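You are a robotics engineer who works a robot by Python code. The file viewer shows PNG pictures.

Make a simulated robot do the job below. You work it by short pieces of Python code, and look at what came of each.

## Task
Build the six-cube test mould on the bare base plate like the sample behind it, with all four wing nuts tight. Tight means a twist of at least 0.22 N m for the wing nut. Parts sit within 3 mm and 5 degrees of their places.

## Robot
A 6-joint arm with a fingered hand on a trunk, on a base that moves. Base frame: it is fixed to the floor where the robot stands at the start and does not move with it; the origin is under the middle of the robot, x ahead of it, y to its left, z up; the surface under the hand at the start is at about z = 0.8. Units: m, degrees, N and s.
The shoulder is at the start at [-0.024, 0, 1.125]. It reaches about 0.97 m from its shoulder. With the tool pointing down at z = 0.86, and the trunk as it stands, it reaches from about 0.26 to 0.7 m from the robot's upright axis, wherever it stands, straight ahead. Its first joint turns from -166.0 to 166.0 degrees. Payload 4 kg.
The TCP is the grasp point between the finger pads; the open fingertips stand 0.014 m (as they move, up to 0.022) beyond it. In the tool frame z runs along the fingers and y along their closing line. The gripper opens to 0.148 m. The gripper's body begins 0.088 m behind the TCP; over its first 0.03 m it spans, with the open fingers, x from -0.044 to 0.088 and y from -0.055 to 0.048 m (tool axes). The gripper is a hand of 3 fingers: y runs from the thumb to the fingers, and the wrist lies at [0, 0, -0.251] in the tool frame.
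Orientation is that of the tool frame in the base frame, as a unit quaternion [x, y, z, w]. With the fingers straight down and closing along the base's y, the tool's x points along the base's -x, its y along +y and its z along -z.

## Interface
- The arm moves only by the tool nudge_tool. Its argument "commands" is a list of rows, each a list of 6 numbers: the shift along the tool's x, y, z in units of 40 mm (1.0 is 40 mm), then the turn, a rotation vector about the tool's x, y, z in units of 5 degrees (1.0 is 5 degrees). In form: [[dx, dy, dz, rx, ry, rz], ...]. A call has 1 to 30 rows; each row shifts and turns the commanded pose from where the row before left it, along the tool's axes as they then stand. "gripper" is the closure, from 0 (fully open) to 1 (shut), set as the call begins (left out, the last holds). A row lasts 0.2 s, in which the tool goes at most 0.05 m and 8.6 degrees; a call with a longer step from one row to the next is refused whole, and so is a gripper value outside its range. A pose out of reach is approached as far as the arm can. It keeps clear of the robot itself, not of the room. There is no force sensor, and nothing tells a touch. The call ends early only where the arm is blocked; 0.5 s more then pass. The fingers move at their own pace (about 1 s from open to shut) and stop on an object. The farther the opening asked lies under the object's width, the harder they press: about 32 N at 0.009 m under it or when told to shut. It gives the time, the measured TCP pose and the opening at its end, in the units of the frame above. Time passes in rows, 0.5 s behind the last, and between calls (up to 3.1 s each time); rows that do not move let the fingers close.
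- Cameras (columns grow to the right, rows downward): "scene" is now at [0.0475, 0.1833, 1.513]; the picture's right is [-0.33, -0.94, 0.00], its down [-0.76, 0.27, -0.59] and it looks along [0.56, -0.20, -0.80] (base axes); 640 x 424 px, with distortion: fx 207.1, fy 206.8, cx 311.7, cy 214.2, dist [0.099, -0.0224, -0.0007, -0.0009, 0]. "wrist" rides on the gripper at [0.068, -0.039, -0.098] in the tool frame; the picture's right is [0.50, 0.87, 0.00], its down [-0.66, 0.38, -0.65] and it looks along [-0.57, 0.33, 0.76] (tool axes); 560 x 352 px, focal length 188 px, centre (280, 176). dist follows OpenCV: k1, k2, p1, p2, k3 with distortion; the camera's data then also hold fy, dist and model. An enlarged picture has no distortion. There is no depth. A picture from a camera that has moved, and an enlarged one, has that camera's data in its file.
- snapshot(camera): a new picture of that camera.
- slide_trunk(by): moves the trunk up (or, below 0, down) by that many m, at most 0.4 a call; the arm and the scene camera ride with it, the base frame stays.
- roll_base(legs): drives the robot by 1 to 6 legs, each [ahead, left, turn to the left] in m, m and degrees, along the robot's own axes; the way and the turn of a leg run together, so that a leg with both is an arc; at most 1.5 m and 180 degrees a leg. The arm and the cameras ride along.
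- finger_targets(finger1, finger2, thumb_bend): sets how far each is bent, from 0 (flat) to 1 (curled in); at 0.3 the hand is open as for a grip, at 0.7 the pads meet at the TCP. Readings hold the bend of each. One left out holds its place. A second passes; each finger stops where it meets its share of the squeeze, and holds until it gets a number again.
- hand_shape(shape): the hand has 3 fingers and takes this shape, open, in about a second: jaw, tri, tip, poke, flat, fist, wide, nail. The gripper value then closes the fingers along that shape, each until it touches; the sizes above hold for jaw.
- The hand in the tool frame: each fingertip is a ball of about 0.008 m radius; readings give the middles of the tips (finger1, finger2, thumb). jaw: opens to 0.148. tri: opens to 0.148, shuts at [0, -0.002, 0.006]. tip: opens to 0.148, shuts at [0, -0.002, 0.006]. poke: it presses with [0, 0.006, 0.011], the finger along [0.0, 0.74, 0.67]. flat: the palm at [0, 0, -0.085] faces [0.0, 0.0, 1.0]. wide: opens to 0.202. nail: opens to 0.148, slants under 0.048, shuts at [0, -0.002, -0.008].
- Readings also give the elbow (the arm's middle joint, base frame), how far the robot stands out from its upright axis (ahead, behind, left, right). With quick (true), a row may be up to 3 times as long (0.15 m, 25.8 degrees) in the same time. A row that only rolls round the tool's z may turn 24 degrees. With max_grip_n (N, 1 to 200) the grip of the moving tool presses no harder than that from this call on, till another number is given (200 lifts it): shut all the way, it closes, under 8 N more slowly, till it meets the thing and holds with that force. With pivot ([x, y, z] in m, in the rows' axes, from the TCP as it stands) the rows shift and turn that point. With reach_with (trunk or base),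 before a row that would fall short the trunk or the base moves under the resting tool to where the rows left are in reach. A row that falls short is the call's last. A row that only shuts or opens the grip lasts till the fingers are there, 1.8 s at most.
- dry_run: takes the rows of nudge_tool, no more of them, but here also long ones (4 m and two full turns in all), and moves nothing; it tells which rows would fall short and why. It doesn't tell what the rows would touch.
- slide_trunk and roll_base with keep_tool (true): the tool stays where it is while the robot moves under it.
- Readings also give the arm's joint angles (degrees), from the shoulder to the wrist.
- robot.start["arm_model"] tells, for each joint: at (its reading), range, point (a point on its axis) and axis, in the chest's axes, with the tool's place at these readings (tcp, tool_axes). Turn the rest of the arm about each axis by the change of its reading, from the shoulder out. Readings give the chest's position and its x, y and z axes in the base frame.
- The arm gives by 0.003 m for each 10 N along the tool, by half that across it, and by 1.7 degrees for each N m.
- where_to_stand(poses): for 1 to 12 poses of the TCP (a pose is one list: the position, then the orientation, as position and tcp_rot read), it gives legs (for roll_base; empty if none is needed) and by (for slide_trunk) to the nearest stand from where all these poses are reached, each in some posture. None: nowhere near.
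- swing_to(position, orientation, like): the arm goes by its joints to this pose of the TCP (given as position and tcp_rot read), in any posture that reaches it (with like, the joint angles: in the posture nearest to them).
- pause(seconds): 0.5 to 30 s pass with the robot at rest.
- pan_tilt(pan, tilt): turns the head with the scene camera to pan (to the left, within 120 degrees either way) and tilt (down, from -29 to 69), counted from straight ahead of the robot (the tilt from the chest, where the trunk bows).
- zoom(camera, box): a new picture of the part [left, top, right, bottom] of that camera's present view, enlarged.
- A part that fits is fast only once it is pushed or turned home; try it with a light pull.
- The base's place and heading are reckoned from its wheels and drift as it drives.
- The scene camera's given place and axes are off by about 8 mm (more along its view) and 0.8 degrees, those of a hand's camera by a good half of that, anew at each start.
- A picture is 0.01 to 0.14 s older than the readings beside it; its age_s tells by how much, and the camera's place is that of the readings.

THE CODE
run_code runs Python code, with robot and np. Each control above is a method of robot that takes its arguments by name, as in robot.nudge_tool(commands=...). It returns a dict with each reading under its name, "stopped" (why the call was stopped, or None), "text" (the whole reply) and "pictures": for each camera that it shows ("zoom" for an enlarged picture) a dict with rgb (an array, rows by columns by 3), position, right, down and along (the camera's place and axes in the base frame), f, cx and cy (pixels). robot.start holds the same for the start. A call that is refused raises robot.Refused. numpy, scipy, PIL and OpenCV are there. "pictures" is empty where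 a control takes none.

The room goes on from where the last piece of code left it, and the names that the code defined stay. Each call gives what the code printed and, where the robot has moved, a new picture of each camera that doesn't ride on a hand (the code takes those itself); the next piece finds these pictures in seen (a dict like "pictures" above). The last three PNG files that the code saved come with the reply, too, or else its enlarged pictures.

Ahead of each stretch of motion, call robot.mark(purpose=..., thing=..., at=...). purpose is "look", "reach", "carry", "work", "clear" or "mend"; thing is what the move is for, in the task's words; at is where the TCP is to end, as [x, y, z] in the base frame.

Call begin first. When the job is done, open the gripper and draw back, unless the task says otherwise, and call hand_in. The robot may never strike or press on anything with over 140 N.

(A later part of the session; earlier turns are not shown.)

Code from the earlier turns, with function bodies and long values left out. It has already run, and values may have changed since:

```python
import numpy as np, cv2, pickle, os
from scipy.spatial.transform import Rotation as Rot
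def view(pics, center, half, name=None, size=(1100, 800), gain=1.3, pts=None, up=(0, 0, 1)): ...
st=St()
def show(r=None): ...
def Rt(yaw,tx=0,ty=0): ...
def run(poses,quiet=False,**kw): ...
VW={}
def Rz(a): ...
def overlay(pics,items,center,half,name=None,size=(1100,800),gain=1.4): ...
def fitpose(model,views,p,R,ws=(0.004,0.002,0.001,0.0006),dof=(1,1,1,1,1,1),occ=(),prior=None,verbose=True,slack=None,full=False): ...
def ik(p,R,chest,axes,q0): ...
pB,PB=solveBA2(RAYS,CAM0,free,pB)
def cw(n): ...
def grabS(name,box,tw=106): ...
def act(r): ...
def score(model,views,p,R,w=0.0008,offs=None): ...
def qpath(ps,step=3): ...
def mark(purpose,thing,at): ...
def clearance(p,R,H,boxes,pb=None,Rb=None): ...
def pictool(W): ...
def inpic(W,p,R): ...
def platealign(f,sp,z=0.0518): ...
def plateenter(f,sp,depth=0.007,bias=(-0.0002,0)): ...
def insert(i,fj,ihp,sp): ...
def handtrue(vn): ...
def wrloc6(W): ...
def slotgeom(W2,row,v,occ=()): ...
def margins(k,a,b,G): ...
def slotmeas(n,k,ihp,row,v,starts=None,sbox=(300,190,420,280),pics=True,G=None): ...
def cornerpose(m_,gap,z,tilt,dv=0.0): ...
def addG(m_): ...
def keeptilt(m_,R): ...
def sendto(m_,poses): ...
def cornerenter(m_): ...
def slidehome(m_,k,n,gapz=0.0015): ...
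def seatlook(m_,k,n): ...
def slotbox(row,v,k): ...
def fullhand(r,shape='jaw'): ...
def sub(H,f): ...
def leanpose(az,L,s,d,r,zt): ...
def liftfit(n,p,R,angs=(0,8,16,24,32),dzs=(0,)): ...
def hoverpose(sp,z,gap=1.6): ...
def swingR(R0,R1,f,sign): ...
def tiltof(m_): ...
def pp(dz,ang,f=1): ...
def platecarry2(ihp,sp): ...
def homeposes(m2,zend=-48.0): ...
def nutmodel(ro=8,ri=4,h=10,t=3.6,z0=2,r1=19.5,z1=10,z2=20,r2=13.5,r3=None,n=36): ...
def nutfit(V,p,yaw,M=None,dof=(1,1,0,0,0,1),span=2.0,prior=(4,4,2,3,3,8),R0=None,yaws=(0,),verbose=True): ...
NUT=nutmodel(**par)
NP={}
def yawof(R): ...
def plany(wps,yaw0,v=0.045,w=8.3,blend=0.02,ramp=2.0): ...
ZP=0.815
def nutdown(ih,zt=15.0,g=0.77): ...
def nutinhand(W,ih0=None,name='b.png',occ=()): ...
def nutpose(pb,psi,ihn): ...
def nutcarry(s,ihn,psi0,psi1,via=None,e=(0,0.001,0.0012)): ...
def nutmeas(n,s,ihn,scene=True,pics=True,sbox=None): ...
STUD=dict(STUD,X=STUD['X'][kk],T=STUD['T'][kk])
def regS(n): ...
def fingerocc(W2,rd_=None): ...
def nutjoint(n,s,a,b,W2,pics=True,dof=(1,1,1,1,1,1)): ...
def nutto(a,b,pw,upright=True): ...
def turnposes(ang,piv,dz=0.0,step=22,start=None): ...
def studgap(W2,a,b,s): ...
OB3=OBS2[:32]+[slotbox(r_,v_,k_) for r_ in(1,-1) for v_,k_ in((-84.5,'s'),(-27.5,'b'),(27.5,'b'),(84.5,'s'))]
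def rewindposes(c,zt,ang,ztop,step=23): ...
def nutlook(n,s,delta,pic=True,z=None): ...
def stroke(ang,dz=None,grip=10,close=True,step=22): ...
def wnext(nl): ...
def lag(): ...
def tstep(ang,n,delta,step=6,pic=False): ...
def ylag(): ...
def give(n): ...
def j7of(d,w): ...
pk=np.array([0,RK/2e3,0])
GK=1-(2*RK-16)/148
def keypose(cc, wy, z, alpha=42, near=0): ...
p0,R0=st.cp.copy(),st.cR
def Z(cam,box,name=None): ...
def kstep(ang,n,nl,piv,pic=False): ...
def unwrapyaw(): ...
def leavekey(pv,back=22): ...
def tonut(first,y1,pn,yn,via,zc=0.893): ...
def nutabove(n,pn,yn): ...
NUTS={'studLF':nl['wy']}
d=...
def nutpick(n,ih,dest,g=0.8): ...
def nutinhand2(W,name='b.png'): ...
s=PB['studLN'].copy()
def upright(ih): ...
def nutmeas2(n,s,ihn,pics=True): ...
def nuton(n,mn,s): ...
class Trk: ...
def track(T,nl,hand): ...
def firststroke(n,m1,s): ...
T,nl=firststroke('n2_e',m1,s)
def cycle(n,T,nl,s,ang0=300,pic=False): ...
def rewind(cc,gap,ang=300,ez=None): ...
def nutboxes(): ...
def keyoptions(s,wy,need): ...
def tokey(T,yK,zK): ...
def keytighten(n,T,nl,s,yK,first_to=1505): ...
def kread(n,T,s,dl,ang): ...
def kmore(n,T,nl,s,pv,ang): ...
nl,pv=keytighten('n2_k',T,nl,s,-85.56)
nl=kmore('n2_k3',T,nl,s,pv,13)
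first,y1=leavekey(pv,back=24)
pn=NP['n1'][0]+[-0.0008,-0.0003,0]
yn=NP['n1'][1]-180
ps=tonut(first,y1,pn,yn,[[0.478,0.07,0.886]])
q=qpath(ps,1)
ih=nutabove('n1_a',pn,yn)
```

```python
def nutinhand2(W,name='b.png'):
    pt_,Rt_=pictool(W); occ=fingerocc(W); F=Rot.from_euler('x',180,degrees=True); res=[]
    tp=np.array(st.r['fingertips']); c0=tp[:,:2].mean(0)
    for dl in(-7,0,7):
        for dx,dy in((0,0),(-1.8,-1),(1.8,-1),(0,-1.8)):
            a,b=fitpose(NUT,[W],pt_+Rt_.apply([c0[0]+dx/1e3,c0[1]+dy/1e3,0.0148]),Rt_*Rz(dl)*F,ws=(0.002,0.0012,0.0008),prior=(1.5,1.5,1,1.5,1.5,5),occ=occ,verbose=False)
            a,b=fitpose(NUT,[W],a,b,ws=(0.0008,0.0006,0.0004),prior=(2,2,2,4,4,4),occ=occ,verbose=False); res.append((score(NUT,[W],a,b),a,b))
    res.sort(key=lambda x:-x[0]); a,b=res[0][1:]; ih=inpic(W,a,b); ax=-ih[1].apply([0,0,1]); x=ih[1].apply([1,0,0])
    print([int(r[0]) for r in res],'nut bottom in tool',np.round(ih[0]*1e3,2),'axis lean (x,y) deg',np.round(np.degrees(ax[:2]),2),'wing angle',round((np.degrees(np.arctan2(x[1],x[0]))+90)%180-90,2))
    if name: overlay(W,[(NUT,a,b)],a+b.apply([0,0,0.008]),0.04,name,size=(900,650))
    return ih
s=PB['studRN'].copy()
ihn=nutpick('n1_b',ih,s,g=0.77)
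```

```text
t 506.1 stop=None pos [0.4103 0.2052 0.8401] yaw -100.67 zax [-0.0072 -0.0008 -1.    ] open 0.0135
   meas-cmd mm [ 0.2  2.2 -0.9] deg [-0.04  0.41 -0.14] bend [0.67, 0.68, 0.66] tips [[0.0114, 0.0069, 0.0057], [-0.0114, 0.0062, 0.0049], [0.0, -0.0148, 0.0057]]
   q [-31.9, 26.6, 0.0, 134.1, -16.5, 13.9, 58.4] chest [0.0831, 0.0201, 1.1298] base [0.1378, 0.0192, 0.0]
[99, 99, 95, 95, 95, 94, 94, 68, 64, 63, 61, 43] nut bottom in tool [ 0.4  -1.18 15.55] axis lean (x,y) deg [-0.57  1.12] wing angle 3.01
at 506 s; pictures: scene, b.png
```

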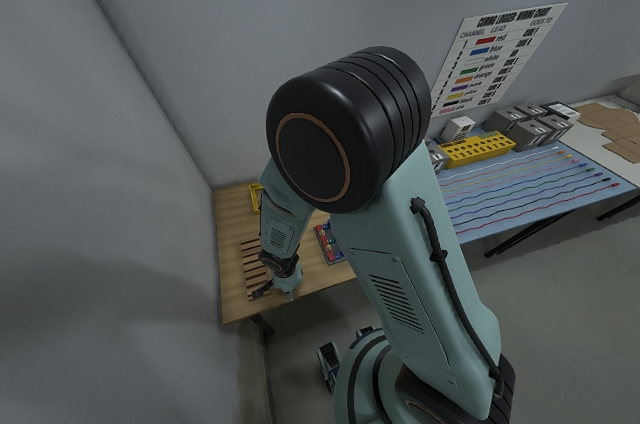

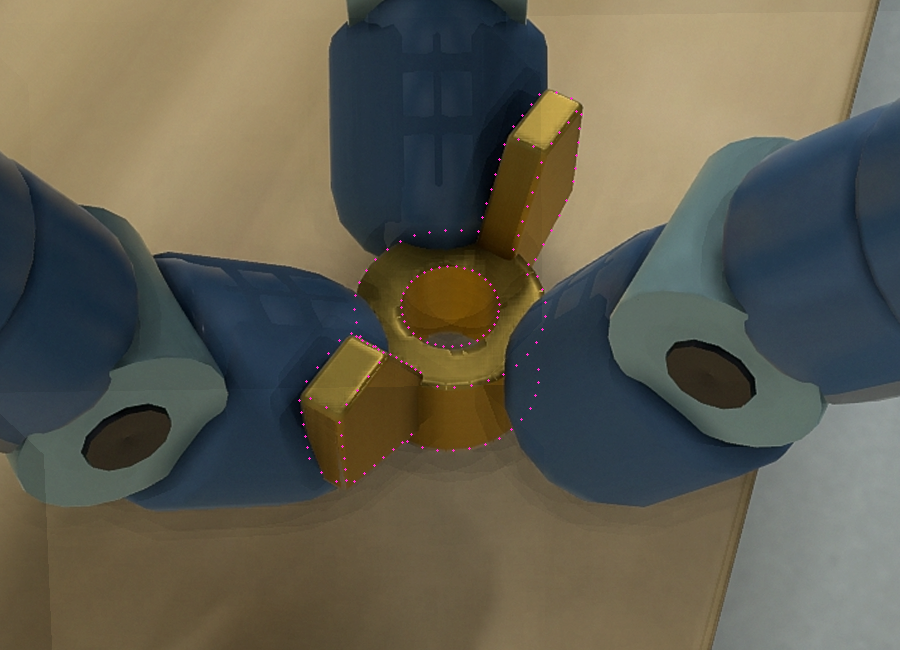

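```python
def psifor(s,j7=-166.3):
    q0=st.r['joint angles']; Q,t=st.D; psi=20.0
    for _ in range(3):
        q,e=ik(Q.inv().apply(np.array(s)+[0,0,0.0]-t),Q.inv()*Rt(psi),np.array(st.r['chest position']),st.r['chest axes'],[np.degrees(np.arctan2(0.02-s[1],s[0]-0.113)),30,0,115,5,25,-150]); psi+=q[6]-j7
    return psi,q
psi,q=psifor(s); print(psi,np.round(q,1))
ps=nutcarry(s,upright(ihn),unwrapyaw(),psi,via=[[0.44,0.11,0.877]],e=(0.0008,0.0,0.0008)); q=qpath(ps,1); print(np.round(q[::3],1),len(ps))
HN=fullhand(15); ob=OB3+nutboxes(); cl=[clearance(p,R,HN,ob)[0] for p,R in ps]; print(cl)
assert q[:,-1].max()<0.5 and min(cl[:-2])>8
run(ps); mn=nutmeas2('n1_c',s,ihn)
```

```text
34.21283814193521 [  34.2   32.2    0.   113.9    9.1   27.9 -166.3]
[[ -31.3   25.1    0.   134.8  -16.3   14.2   55.4    0. ]
 [ -22.1   17.5    0.   136.6   -8.8   19.1   16.1    0. ]
 [  -7.8   15.5    0.   136.9   -3.    20.1  -28.2    0. ]
 [   6.4   16.5    0.   134.9    2.4   21.1  -72.     0. ]
 [  19.1   19.5    0.   129.4    6.1   24.1 -112.6    0. ]
 [  29.4   24.1    0.   120.8    7.8   28.7 -148.8    0. ]
 [  34.4   29.5    0.   114.3    8.5   30.3 -165.8    0. ]] 20
[np.float64(114.0), np.float64(116.8), np.float64(103.3), np.float64(87.3), np.float64(71.2), np.float64(50.0), np.float64(31.5), np.float64(23.4), np.float64(21.3), np.float64(19.7), np.float64(19.6), np.float64(19.5), np.float64(19.3), np.float64(19.2), np.float64(19.0), np.float64(18.8), np.float64(20.6), np.float64(24.8), np.float64(21.6), np.float64(20.5)]
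t 510.4 stop=None pos [ 0.4907 -0.2347  0.8753] yaw 34.28 zax [-0.0032 -0.0031 -1.    ] open 0.0135
   meas-cmd mm [-0.5  1.9  0.7] deg [-0.18  0.19  0.06] bend [0.67, 0.68, 0.66] tips [[0.0127, 0.0062, 0.0059], [-0.0101, 0.0052, 0.0049], [0.0, -0.0148, 0.0057]]
   q [34.3, 29.5, 0.0, 114.6, 8.2, 29.9, -165.5] chest [0.0831, 0.0201, 1.1298] base [0.1377, 0.0192, 0.0]
wrist nut-stud [-3.09 -1.19  2.89] tilt [ 0.54 -1.57] wing yaw -149.7 scores 98 76
joint nut-stud [-3.22 -1.22  2.92] tilt [ 0.51 -1.71] wing yaw -149.8 scores 92 75
in tool [ 1.13 -1.44 15.35] pic-cmd [-1.79 -0.14 -0.27]
at 510 s; pictures: scene, a.png, b.png
```

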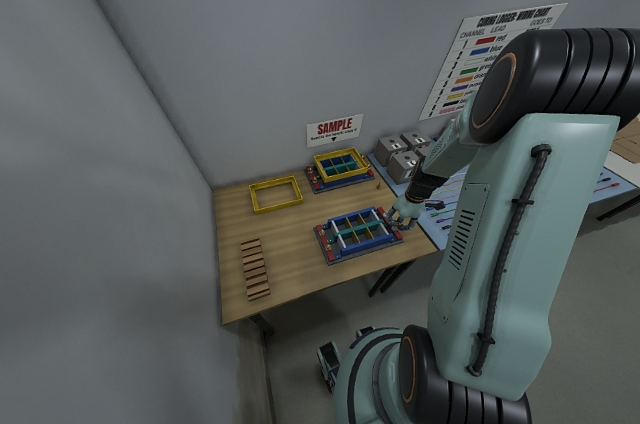

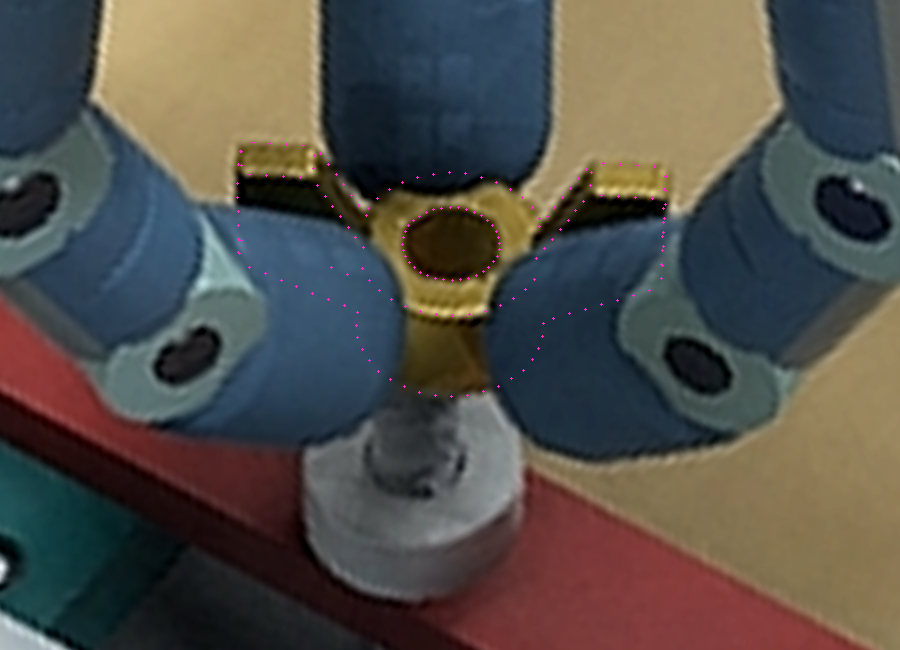

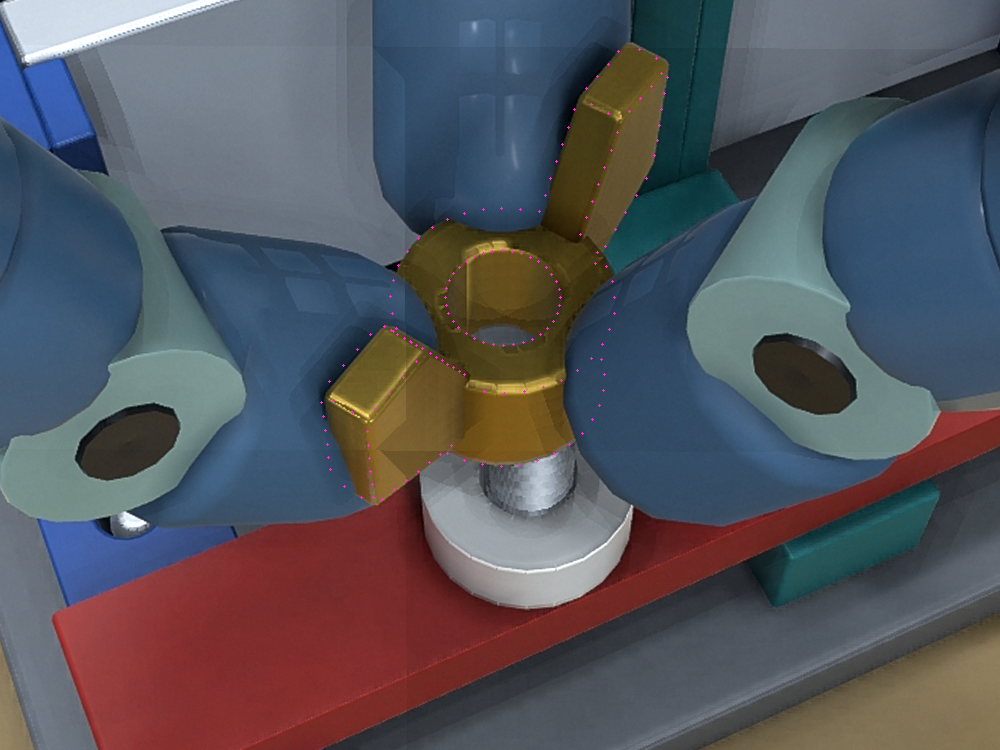

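```python
for n,k_ in(('wp2_d','studRN'),('wp2_e','studRN'),('wp3_f','studRF'),('wp7_e','studRF'),('wp7_e','studRN'),('wp7_d','studRN')):
    if n in VW:
        W2=wrloc6(cw(n)); p_,_=fitpose(STUD,[W2],PB[k_],Rz(0),ws=(0.0012,0.0008,0.0005),dof=(1,1,0,0,0,0),prior=(1,1,1,1,1,1),verbose=False); print(n,k_,np.round((p_-PB[k_])*1e3,2),score(STUD,[W2],p_,Rz(0)))
d=mn['f'][0]-s; p0=st.cp.copy()
run([(p0-np.r_[d[:2]*0.7,0.0005],st.cR),(p0-np.r_[d[:2],d[2]-0.0015],st.cR)],quiet=True)
mn=nutmeas2('n1_c2',s,mn['ih']); d=mn['f'][0]-s
if np.hypot(*d[:2])<0.0013 and d[2]>0.0002: m1,ok=nuton('n1_d',mn,s)
```

```text
wp2_d studRN [-0.03  0.02  0.  ] 21
wp3_f studRF [-0.04  0.21  0.  ] 41
Traceback (most recent call last):
  File "code271", line 3, in <module>
    W2=wrloc6(cw(n)); p_,_=fitpose(STUD,[W2],PB[k_],Rz(0),ws=(0.0012,0.0008,0.0005),dof=(1,1,0,0,0,0),prior=(1,1,1,1,1,1),verbose=False); print(n,k_,np.round((p_-PB[k_])*1e3,2),score(STUD,[W2],p_,Rz(0)))
                           ~~~~~~~^^^^^^^^^^^^^^^^^^^^^^^^^^^^^^^^^^^^^^^^^^^^^^^^^^^^^^^^^^^^^^^^^^^^^^^^^^^^^^^^^^^^^^^^^^^^^^^^^^^^^^
  File "code27", line 18, in fitpose
    s=least_squares(res,np.r_[np.zeros(nd),off[sl].ravel()*1e3]); p,R,off=app(s.x)
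  File "code27", line 14, in res
    r=np.concatenate(r); r=np.sign(r)*np.sqrt(np.log1p(r**2))*0.4
ValueError: need at least one array to concatenate
at 510 s; pictures: none, as the robot has not moved
```

```python
d=mn['f'][0]-s; p0=st.cp.copy()
run([(p0-np.r_[d[:2]*0.7,0.0005],st.cR),(p0-np.r_[d[:2],d[2]-0.0015],st.cR)],quiet=True)
mn=nutmeas2('n1_c2',s,mn['ih']); d=mn['f'][0]-s
if np.hypot(*d[:2])<0.0013 and d[2]>0.0002: m1,ok=nuton('n1_d',mn,s)
```

```text
wrist nut-stud [0.44 0.64 1.48] tilt [ 1.22 -1.8 ] wing yaw -149.1 scores 115 57
joint nut-stud [0.34 0.74 1.23] tilt [ 1.09 -1.89] wing yaw -149.3 scores 92 83
in tool [ 1.12 -1.35 15.35] pic-cmd [-1.4   0.55 -0.54]
wrist nut-stud [ 0.56 -0.52 -5.93] tilt [ 1.85 -0.71] wing yaw -148.6 scores 114 44
joint nut-stud [ 0.52 -0.35 -6.3 ] tilt [ 1.62 -0.68] wing yaw -148.9 scores 96 72
in tool [ 1.14 -1.33 15.45] pic-cmd [-0.8   0.2   0.29]
t 513.4 stop=None pos [ 0.4931 -0.2357  0.8567] yaw 34.28 zax [-0.0026 -0.005  -1.    ] open 0.0142
   meas-cmd mm [-0.5  0.1  1.4] deg [-0.29  0.15  0.06] bend [0.68, 0.7, 0.66] tips [[0.0109, 0.0047, 0.0052], [-0.0098, 0.0045, 0.004], [0.0002, -0.0123, 0.0046]]
   q [33.7, 32.0, 0.0, 114.1, 8.4, 27.9, -165.2] chest [0.0826, 0.0202, 1.1299] base [0.1377, 0.0192, 0.0]
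wrist nut-stud [  0.51   0.58 -14.12] tilt [ 0.31 -0.13] wing yaw -150.0 scores 79 30
joint nut-stud [  0.25   0.1  -13.29] tilt [ 0.3  -0.37] wing yaw -149.9 scores 79 46
in tool [ 1.   -1.15 14.01] pic-cmd [-0.72  0.15  1.48]
stud over nut bottom 13.00
at 513 s; pictures: scene, a.png, b.png
```

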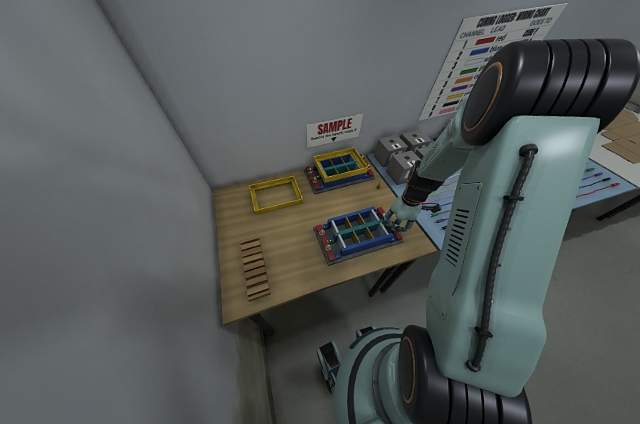

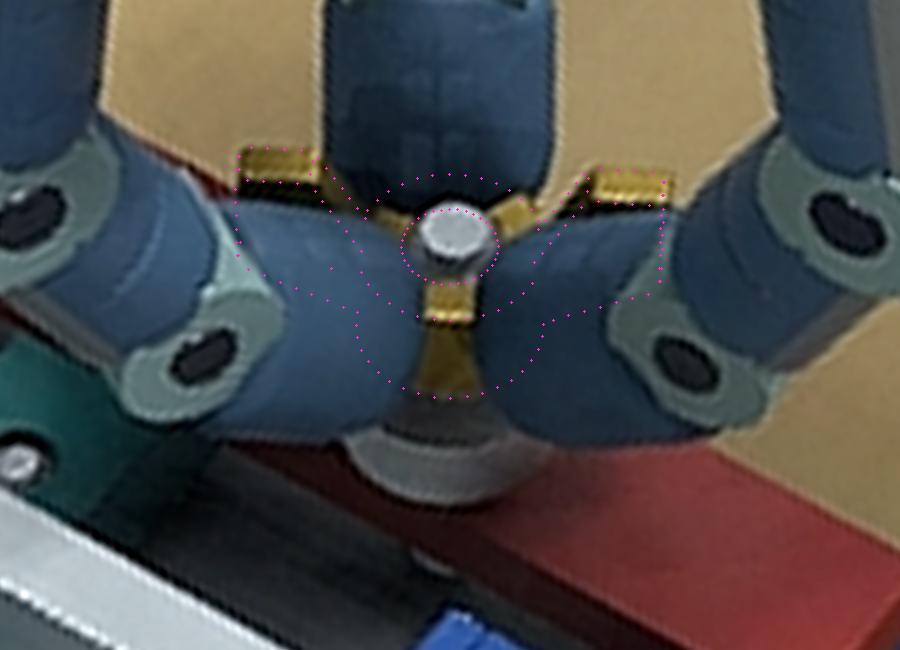

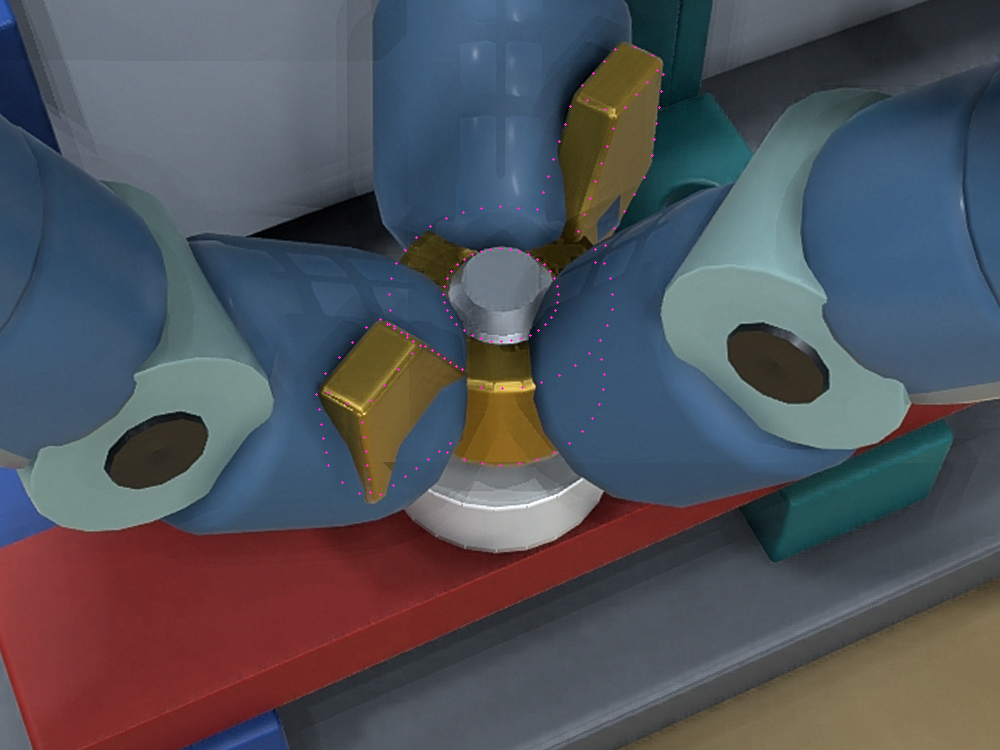

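```python
EZ=0.0
T,nl=firststroke('n1_e',m1,s); print(T.cc,s[:2]-T.cc)
overlay(nl['W'],[(NUT,nl['a'],nl['b'])],nl['a'],0.04,'a.png',size=(900,680))
ok=nl['gap']>0.0134 and nl['ih'][0][2]<0.017
for j in range(3):
    if ok: nl,ok=cycle('n1_f%d'%j,T,nl,s,pic=j==2)
```

```text
nut: score 64 stud over nut bottom 13.45 nut-stud [  0.13  -0.23 -13.48] in tool [ 1.31 -0.32 12.69] wing angle in tool 2.5 wing yaw 60.0 pic-cmd [-0.02 -0.35 -0.03] yaw lag pic -0.08
   turned 330, total 330, depth expected 14.15 j7 166.4
[ 0.49353503 -0.23716162] [-0.00099788 -0.00013604]
nut: score 105 stud over nut bottom 14.03 nut-stud [  0.22  -0.15 -14.62] in tool [ 0.22 -0.9  14.52] wing angle in tool 119.8 wing yaw 60.4 pic-cmd [-0.5   0.65 -0.91] yaw lag pic 0.21
   turned -0, total 330, depth expected 14.14 j7 -130.8
t 526.2 stop=None pos [ 0.4939 -0.2343  0.856 ] yaw 62.30 zax [-0.0048  0.0041 -1.    ] open 0.0123
   meas-cmd mm [0.4 2.9 0.2] deg [ 0.23  0.28 -0.21] bend [0.66, 0.68, 0.67] tips [[0.0132, 0.007, 0.006], [-0.0102, 0.0065, 0.0048], [0.0002, -0.0144, 0.0063]]
   q [34.0, 32.2, 0.0, 113.8, 9.1, 28.3, 165.9] chest [0.0833, 0.0203, 1.1298] base [0.1378, 0.0192, 0.0]
nut: score 85 stud over nut bottom 14.88 nut-stud [  0.26  -0.12 -15.52] in tool [ 1.64 -0.22 14.69] wing angle in tool 114.2 wing yaw 128.2 pic-cmd [-0.11  1.19 -0.59] yaw lag pic -0.07
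   turned 292, total 622, depth expected 15.16 j7 165.9
nut: score 106 stud over nut bottom 15.13 nut-stud [  0.1   -0.43 -15.48] in tool [ 0.06 -1.91 13.49] wing angle in tool 60.7 wing yaw 127.6 pic-cmd [-1.    1.43 -1.78] yaw lag pic 0.05
   turned 1, total 623, depth expected 15.16 j7 -139.1
t 534.7 stop=None pos [ 0.4948 -0.2378  0.8533] yaw 62.56 zax [-0.0007 -0.0027 -1.    ] open 0.0132
   meas-cmd mm [ 1.3 -0.5 -1.5] deg [-0.16  0.04  0.05] bend [0.67, 0.67, 0.67] tips [[0.013, 0.0064, 0.0051], [-0.0118, 0.0068, 0.0054], [-0.0007, -0.0114, 0.0052]]
   q [34.0, 32.5, 0.0, 113.7, 8.9, 27.7, 165.9] chest [0.0832, 0.0198, 1.1298] base [0.1378, 0.0192, 0.0]
nut: score 67 stud over nut bottom 16.14 nut-stud [  0.29   0.1  -17.13] in tool [-0.23  1.65 14.07] wing angle in tool 54.8 wing yaw 7.8 pic-cmd [ 0.72 -0.92 -1.8 ] yaw lag pic 0.04
   turned 300, total 922, depth expected 16.20 j7 165.9
nut: score 104 stud over nut bottom 16.14 nut-stud [  0.03  -0.32 -16.55] in tool [-0.51 -1.38 13.83] wing angle in tool 0.8 wing yaw 7.0 pic-cmd [-1.57  1.34 -1.46] yaw lag pic 0.13
   turned 1, total 923, depth expected 16.21 j7 -138.6
t 543.5 stop=None pos [ 0.4912 -0.2361  0.852 ] yaw 62.30 zax [-0.0059  0.0058 -1.    ] open 0.0121
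   meas-cmd mm [-2.4  1.6 -1.7] deg [ 0.33  0.34 -0.21] bend [0.68, 0.68, 0.66] tips [[0.0095, 0.0069, 0.0067], [-0.0087, 0.0081, 0.0055], [0.0008, -0.0142, 0.0064]]
   q [34.1, 32.6, 0.0, 113.8, 8.9, 28.0, 165.9] chest [0.0827, 0.0201, 1.1297] base [0.1377, 0.0193, 0.0]
nut: score 91 stud over nut bottom 17.08 nut-stud [  0.31  -0.14 -17.54] in tool [-0.74 -2.06 13.77] wing angle in tool -14.3 wing yaw 76.8 pic-cmd [-2.76  0.44 -1.45] yaw lag pic -0.07
   turned 290, total 1213, depth expected 17.21 j7 165.9
at 543 s; pictures: scene, a.png, b.png
```

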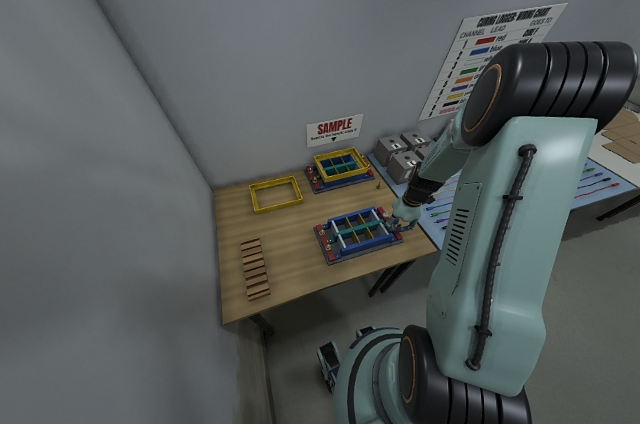

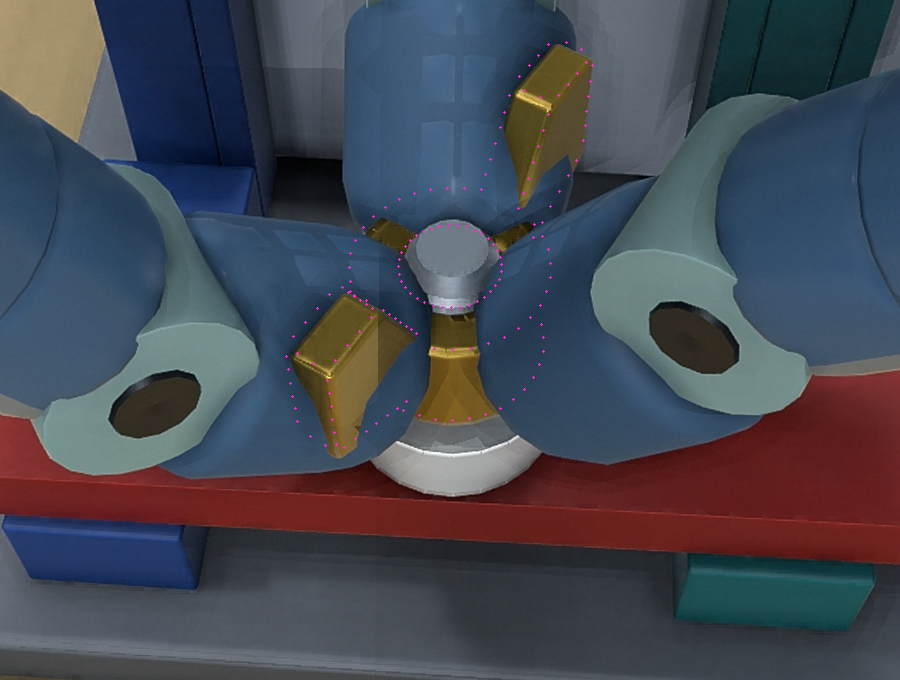

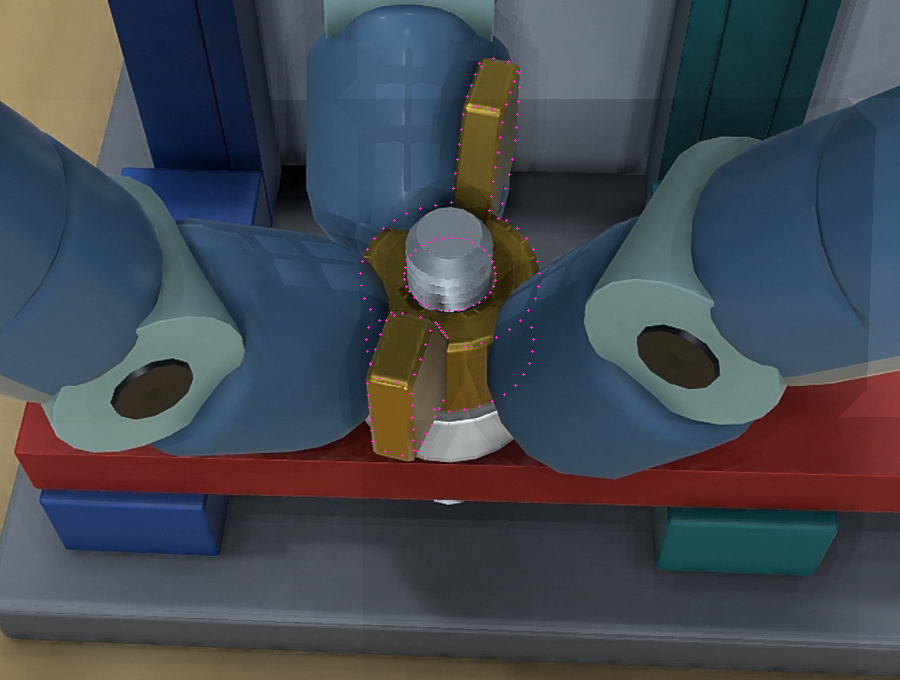

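```python
def cycle(n,T,nl,s,ang0=300,pic=False,turn=None):
    global EZ
    dl=(nl['delta']+30)%60-30; ang=ang0+float(np.clip(-dl,-8,20)); gap=0.013+T.tot*1.25e-3/360
    rewind(T.cc,gap,ang); nl=nutlook(n+'a',s,(nl['delta']+ang)%180,pic=True,z=0.856-gap); track(T,nl,0); EZ=0.5*EZ+0.5*nl['e'][2]
    if abs((nl['delta']+30)%60-30)>12 or np.hypot(*nl['ih'][0][:2])>0.003 or abs(nl['gap']-gap)>0.0006: print('CHECK'); return nl,False
    T.cc=T.cc+0.25*pictool(nl['W'])[1].apply(np.r_[nl['ih'][0][:2]-[0,-0.0004],0])[:2]
    stroke(turn or ang); nl=nutlook(n+'b',s,nl['delta']-5,pic=pic,z=0.856-gap-0.001); track(T,nl,turn or ang); return nl,True
EZ=-0.0013
nl,ok=cycle('n1_g',T,nl,s,ang0=300,turn=281,pic=True)
print(keyoptions(s,nl['wy'],1530-T.tot))
```

```text
nut: score 104 stud over nut bottom 17.15 nut-stud [  0.18   0.09 -17.16] in tool [ 0.37  0.8  15.78] wing angle in tool 120.1 wing yaw 76.7 pic-cmd [-0.31  0.02 -0.42] yaw lag pic -0.00
   turned 0, total 1213, depth expected 17.21 j7 -148.0
t 552.3 stop=None pos [ 0.4914 -0.2244  0.8525] yaw 97.42 zax [-0.009  -0.0134 -0.9999] open 0.0121
   meas-cmd mm [-2.3 13.5 -1.6] deg [-0.76  0.53  1.57] bend [0.61, 0.73, 0.68] tips [[0.0265, 0.0013, 0.007], [-0.0015, 0.0033, 0.0005], [0.0004, -0.0093, 0.0037]]
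   q [32.8, 32.1, 0.0, 115.2, 7.5, 26.7, 133.5] chest [0.0831, 0.0241, 1.1295] base [0.1378, 0.0194, 0.0]
nut: score 50 stud over nut bottom 17.14 nut-stud [ -0.09   0.11 -17.5 ] in tool [12.45  0.07 14.25] wing angle in tool 125.4 wing yaw 151.8 pic-cmd [-2.57 13.21 -1.43] yaw lag pic 1.42
   turned 285, total 1498, depth expected 18.20 j7 133.5
[(np.float64(-166.18044632162267), 36, np.float64(-1.5)), (np.float64(13.819553678377332), -144, np.float64(10.9))]
at 552 s; pictures: scene, b.png
```

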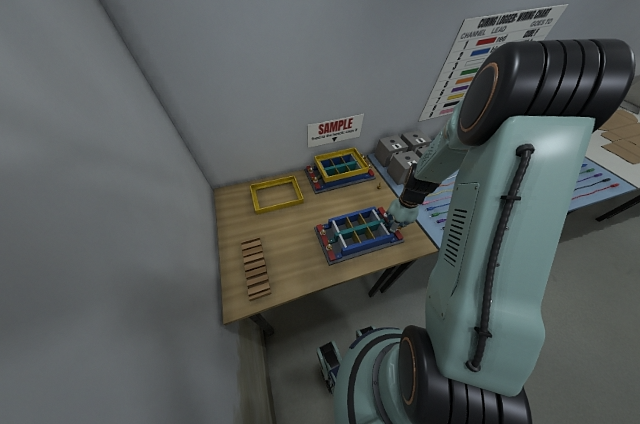

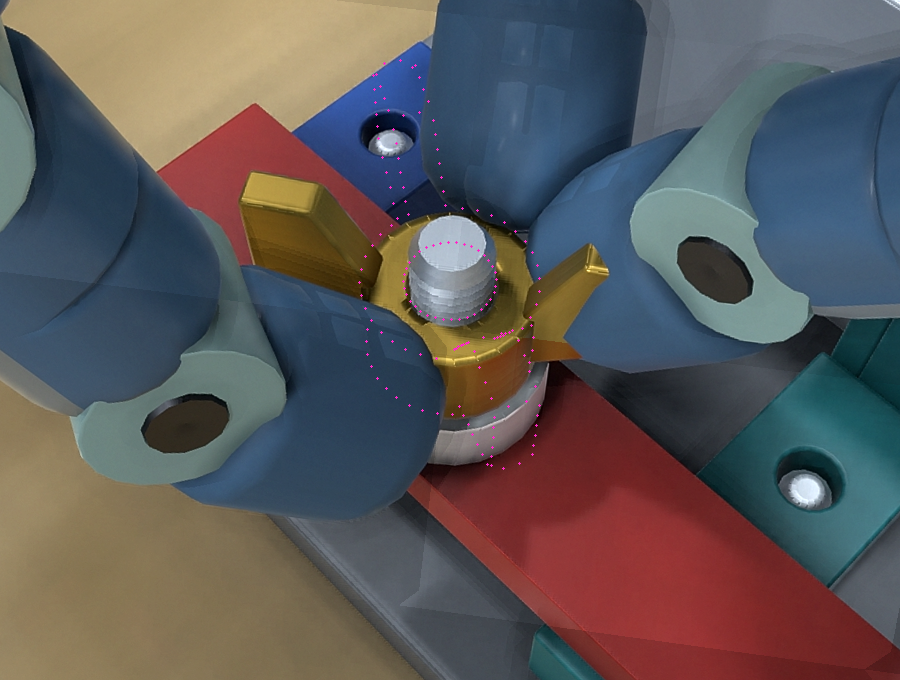

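```python
T.tot=1213; T.wy=76.7
nl=nutlook('n1_gc',s,55,z=0.838); track(T,nl,215); print(give('n1_gc')[:4]); print(st.r['text'])
S=grabS('sn1_gc',[300,190,420,280]); view(S,s,0.06,'a.png',size=(900,650))
```

```text
nut: score 69 stud over nut bottom 18.17 nut-stud [ -0.02   0.16 -18.49] in tool [12.43 -0.02 15.23] wing angle in tool 65.1 wing yaw 32.1 pic-cmd [-2.57 13.23 -1.43] yaw lag pic 1.41
   turned 225, total 1438, depth expected 17.99 j7 133.5
(array([-2.56880216, 13.22934905, -1.42805312]), array([-0.5637429 ,  0.69663397,  1.41121793]), array([-2.26951841, 13.49058655, -1.61140376]), array([-0.75839827,  0.52808363,  1.56583757]))
time_s: 552.3
position: [0.4887, -0.225, 0.8525]
tcp_rot: [0.75, -0.661, 0.001, 0.008]
opening: 0.0121
shape: jaw
bend: [0.61, 0.73, 0.68]
fingertips: [[0.0265, 0.0013, 0.007], [-0.0015, 0.0033, 0.0005], [0.0004, -0.0093, 0.0037]]
joint angles: [32.8, 32.1, 0.0, 115.2, 7.5, 26.7, 133.5]
elbow: [0.3443, -0.1053, 1.3961]
joints allow a turn about the tool's z of: [40.0, -300.0]
trunk travel left (down, up): [-0.275, 0.042]
robot x, y, heading: [0.1378, 0.0194, 0.0]
stands out: [0.422, 0.278, 0.358, 0.331]
chest position: [0.0831, 0.0241, 1.1295]
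chest axes: [[0.9912, -0.0034, -0.1321], [0.003, 1.0, -0.0033], [0.1321, 0.0028, 0.9912]]
head pan, tilt: [-19.5, 53.5]
at 552 s; pictures: b.png, a.png
```

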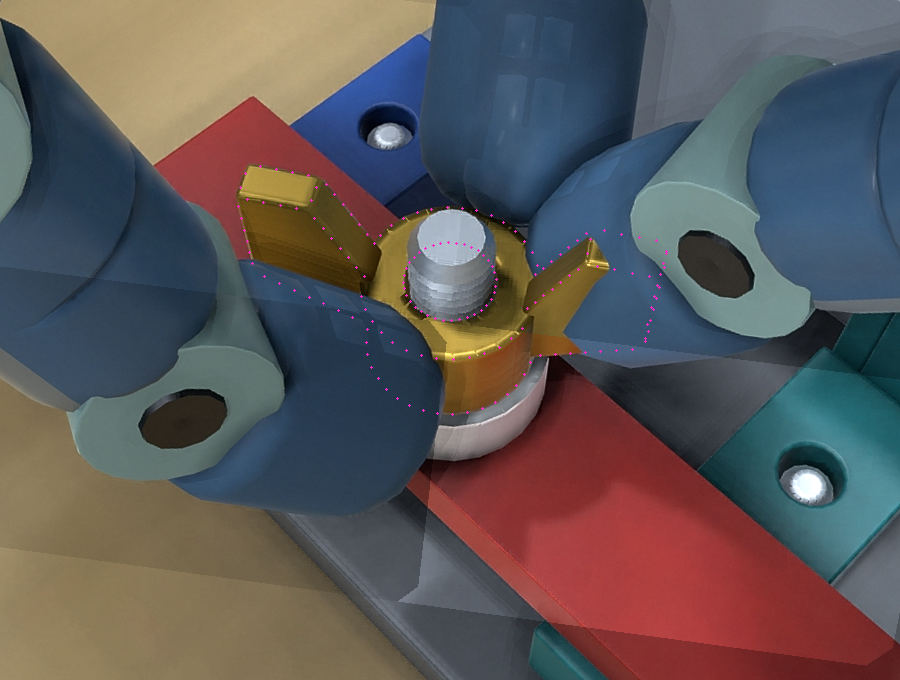

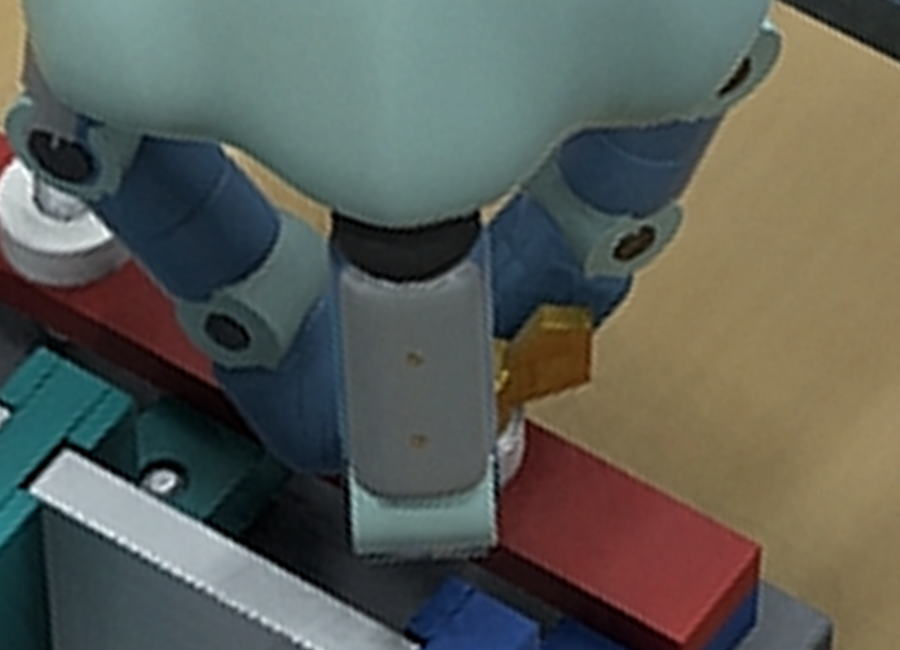

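```python
mark('clear','wing nut',st.cp)
run(turnposes(-50,np.zeros(3),0,step=18),quick=True)
nl=nutlook('n1_gd',s,112,z=0.838); track(T,nl,0)
HK2=fullhand([20.3,20.3,15]); yK=nl['wy']+42-180
print(yK,[clearance(np.r_[s[:2],0.857]-Rt(yK-d).apply(pk),Rt(yK-d),HK2,OB3)[0] for d in range(0,130,10)])
```

```text
t 553.7 stop=None pos [ 0.4911 -0.2338  0.8542] yaw 145.65 zax [-0.0096  0.0029 -1.    ] open 0.0117
   meas-cmd mm [-2.5  4.1  0.1] deg [ 0.17  0.55 -0.2 ] bend [0.65, 0.71, 0.67] tips [[0.0146, 0.0081, 0.0071], [-0.0092, -0.0021, 0.0023], [-0.0004, -0.0099, 0.0052]]
   q [33.9, 32.5, 0.0, 113.9, 8.7, 28.2, 83.0] chest [0.0816, 0.021, 1.1306] base [0.1377, 0.0192, 0.0]
nut: score 72 stud over nut bottom 17.94 nut-stud [ -0.31  -0.06 -18.52] in tool [ 2.51  1.75 16.  ] wing angle in tool 111.6 wing yaw 33.8 pic-cmd [-2.37  3.26 -0.56] yaw lag pic -0.46
   turned -2, total 1436, depth expected 17.99 j7 83.0
-104.16910558241725 [np.float64(10.8), np.float64(10.1), np.float64(9.6), np.float64(5.3), np.float64(2.9), np.float64(3.9), np.float64(6.2), np.float64(5.2), np.float64(5.0), np.float64(5.8), np.float64(4.3), np.float64(2.3), np.float64(3.8)]
at 554 s; pictures: scene, b.png
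```

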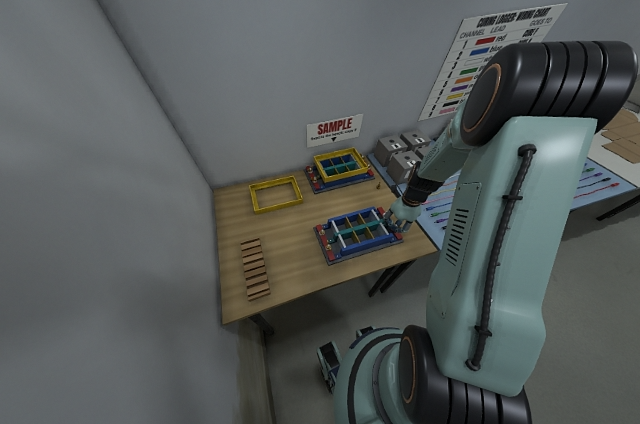

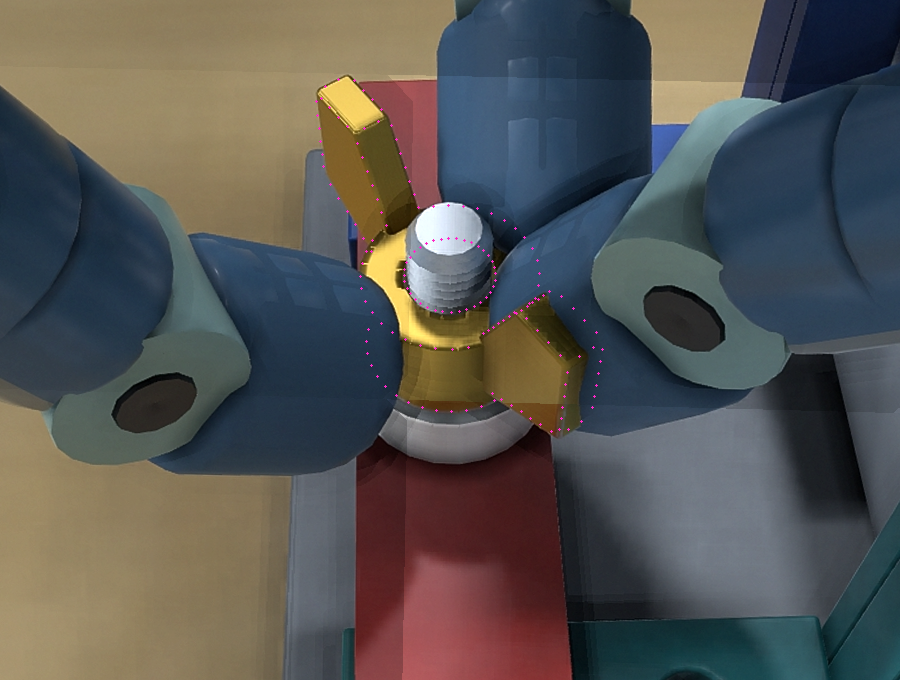

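```python
def tokey(T,yK,zK,grip=True):
    p0=st.cp.copy(); y0=unwrapyaw(); tot=yK-y0; pK=np.r_[T.cc,zK]-Rt(yK).apply(pk); n=max(2,int(np.ceil((abs(tot)-28)/22)))
    AA=[0,0,np.sign(tot)*6]+list(np.linspace(np.sign(tot)*6,tot-np.sign(tot)*6,n+2)[1:])+[tot,tot]; zt=zK+0.019
    ZZ=[p0[2]+0.003,p0[2]+0.013,zt-0.001]+[zt]*n+[zt-0.004,zK+0.005,zK]
    ps=[(np.r_[p0[:2]+(pK[:2]-p0[:2])*np.clip((j-1)/(n+1),0,1),z],Rt(y0+a_)) for j,(a_,z) in enumerate(zip(AA,ZZ))]
    mark('reach','wing nut',pK); run(ps,quick=True,quiet=True,**(dict(gripper=GK,max_grip_n=40) if grip else dict(max_grip_n=40)))
act(robot.finger_targets(finger1=0.633,finger2=0.633,thumb_bend=0.658))
tokey(T,yK,0.8575-EZ,grip=False); nl=nutlook('n1_k0',s,42,z=0.838); track(T,nl,0); d,w,dm,wm,y,r=give('n1_k0'); T.lag0=(w[2]+wm[2])/2; print('free lag',w[2],wm[2],np.round(np.array(r['fingertips'])*1e3,1).tolist())
```

```text
t 555.0 stop=None pos [ 0.4926 -0.2344  0.8526] yaw 145.90 zax [-0.0076  0.0023 -1.    ] open 0.0134
   meas-cmd mm [-1.   3.5 -1.5] deg [0.13 0.44 0.05] bend [0.64, 0.64, 0.67] tips [[0.0174, 0.0089, 0.0066], [-0.0209, 0.0048, 0.0021], [-0.0001, -0.0135, 0.0063]]
   q [33.9, 32.6, 0.0, 113.7, 8.8, 28.0, 82.5] chest [0.0821, 0.0208, 1.1306] base [0.1378, 0.0192, 0.0]
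nut: score 76 stud over nut bottom 18.17 nut-stud [  0.25  -0.15 -17.74] in tool [-2.05  4.46 30.03] wing angle in tool 43.3 wing yaw 33.1 pic-cmd [4.6  0.78 9.91] yaw lag pic 0.57
   turned 1, total 1437, depth expected 17.99 j7 -29.7
free lag 0.5678070709639024 0.1478974559491134 [[14.2, 10.2, 1.5], [-18.3, 10.0, 6.3], [-0.6, -17.5, 6.1]]
at 557 s; pictures: scene, b.png
```

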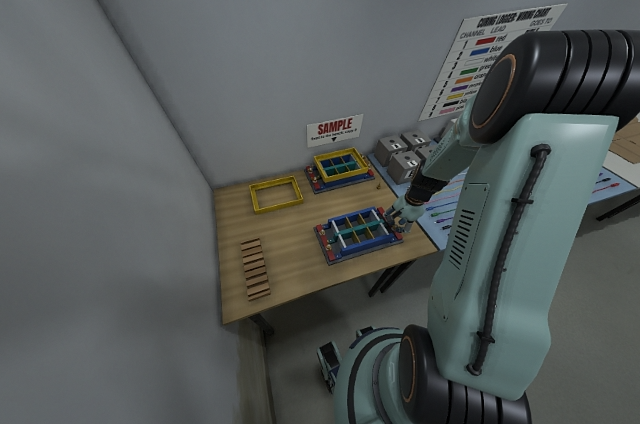

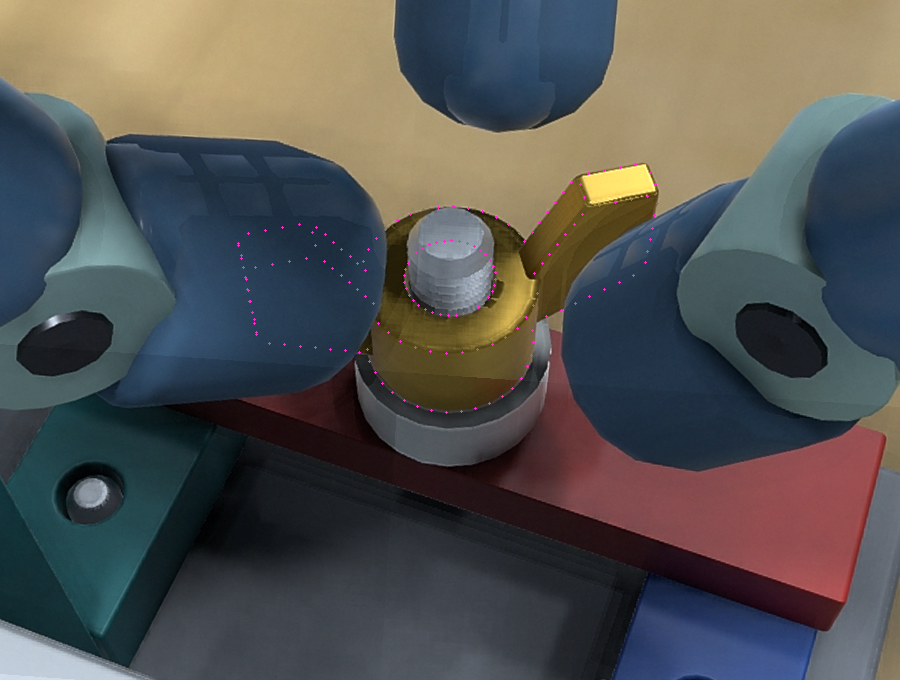

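```python
show(); print(st.r['text'])
nl=nutlook('n1_k0b',s,42,z=0.838); print(give('n1_k0b')[:4],VW['wn1_k0b']['r']['fingertips'])
S=grabS('sn1_k0b',[350,185,430,250],tw=45); view(S,s+[0,0,0.005],0.055,'a.png',size=(1000,750))
view(nl['W'],s,0.11,'c.png',size=(1100,800))
```

```text
t 557.5 stop=None pos [ 0.4874 -0.2326  0.8692] yaw -104.02 zax [ 0.0209 -0.004  -0.9998] open 0.0158
   meas-cmd mm [ 3.6  2.6 10.8] deg [-0.23 -1.2   0.15] bend [0.67, 0.63, 0.65] tips [[0.0142, 0.0102, 0.0015], [-0.0183, 0.01, 0.0063], [-0.0006, -0.0175, 0.0061]]
   q [34.6, 29.9, 0.0, 115.8, 10.4, 27.4, -29.7] chest [0.082, 0.0215, 1.1308] base [0.1378, 0.0192, 0.0]
time_s: 557.5
position: [0.4847, -0.2332, 0.8692]
tcp_rot: [0.789, 0.614, 0.007, 0.008]
opening: 0.0158
shape: fingers
bend: [0.67, 0.63, 0.65]
fingertips: [[0.0142, 0.0102, 0.0015], [-0.0183, 0.01, 0.0063], [-0.0006, -0.0175, 0.0061]]
joint angles: [34.6, 29.9, 0.0, 115.8, 10.4, 27.4, -29.7]
elbow: [0.3289, -0.1064, 1.4067]
joints allow a turn about the tool's z of: [200.0, -140.0]
trunk travel left (down, up): [-0.275, 0.042]
robot x, y, heading: [0.1378, 0.0192, 0.0]
stands out: [0.404, 0.278, 0.354, 0.316]
chest position: [0.082, 0.0215, 1.1308]
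chest axes: [[0.9913, -0.0035, -0.1317], [0.0034, 1.0, -0.001], [0.1317, 0.0005, 0.9913]]
head pan, tilt: [-19.5, 53.5]
nut: score 75 stud over nut bottom 18.20 nut-stud [  0.24  -0.15 -17.78] in tool [-2.05  4.45 30.04] wing angle in tool 43.0 wing yaw 33.4 pic-cmd [4.59 0.77 9.87] yaw lag pic 0.56
(array([4.5925776 , 0.76855963, 9.87305119]), array([ 0.00401622, -1.00619243,  0.56267547]), array([ 3.62918548,  2.56936356, 10.84129337]), array([-0.22828567, -1.19679577,  0.14789746])) [[0.0142, 0.0102, 0.0015], [-0.0183, 0.01, 0.0063], [-0.0006, -0.0175, 0.0061]]
at 557 s; pictures: b.png, a.png, c.png
```

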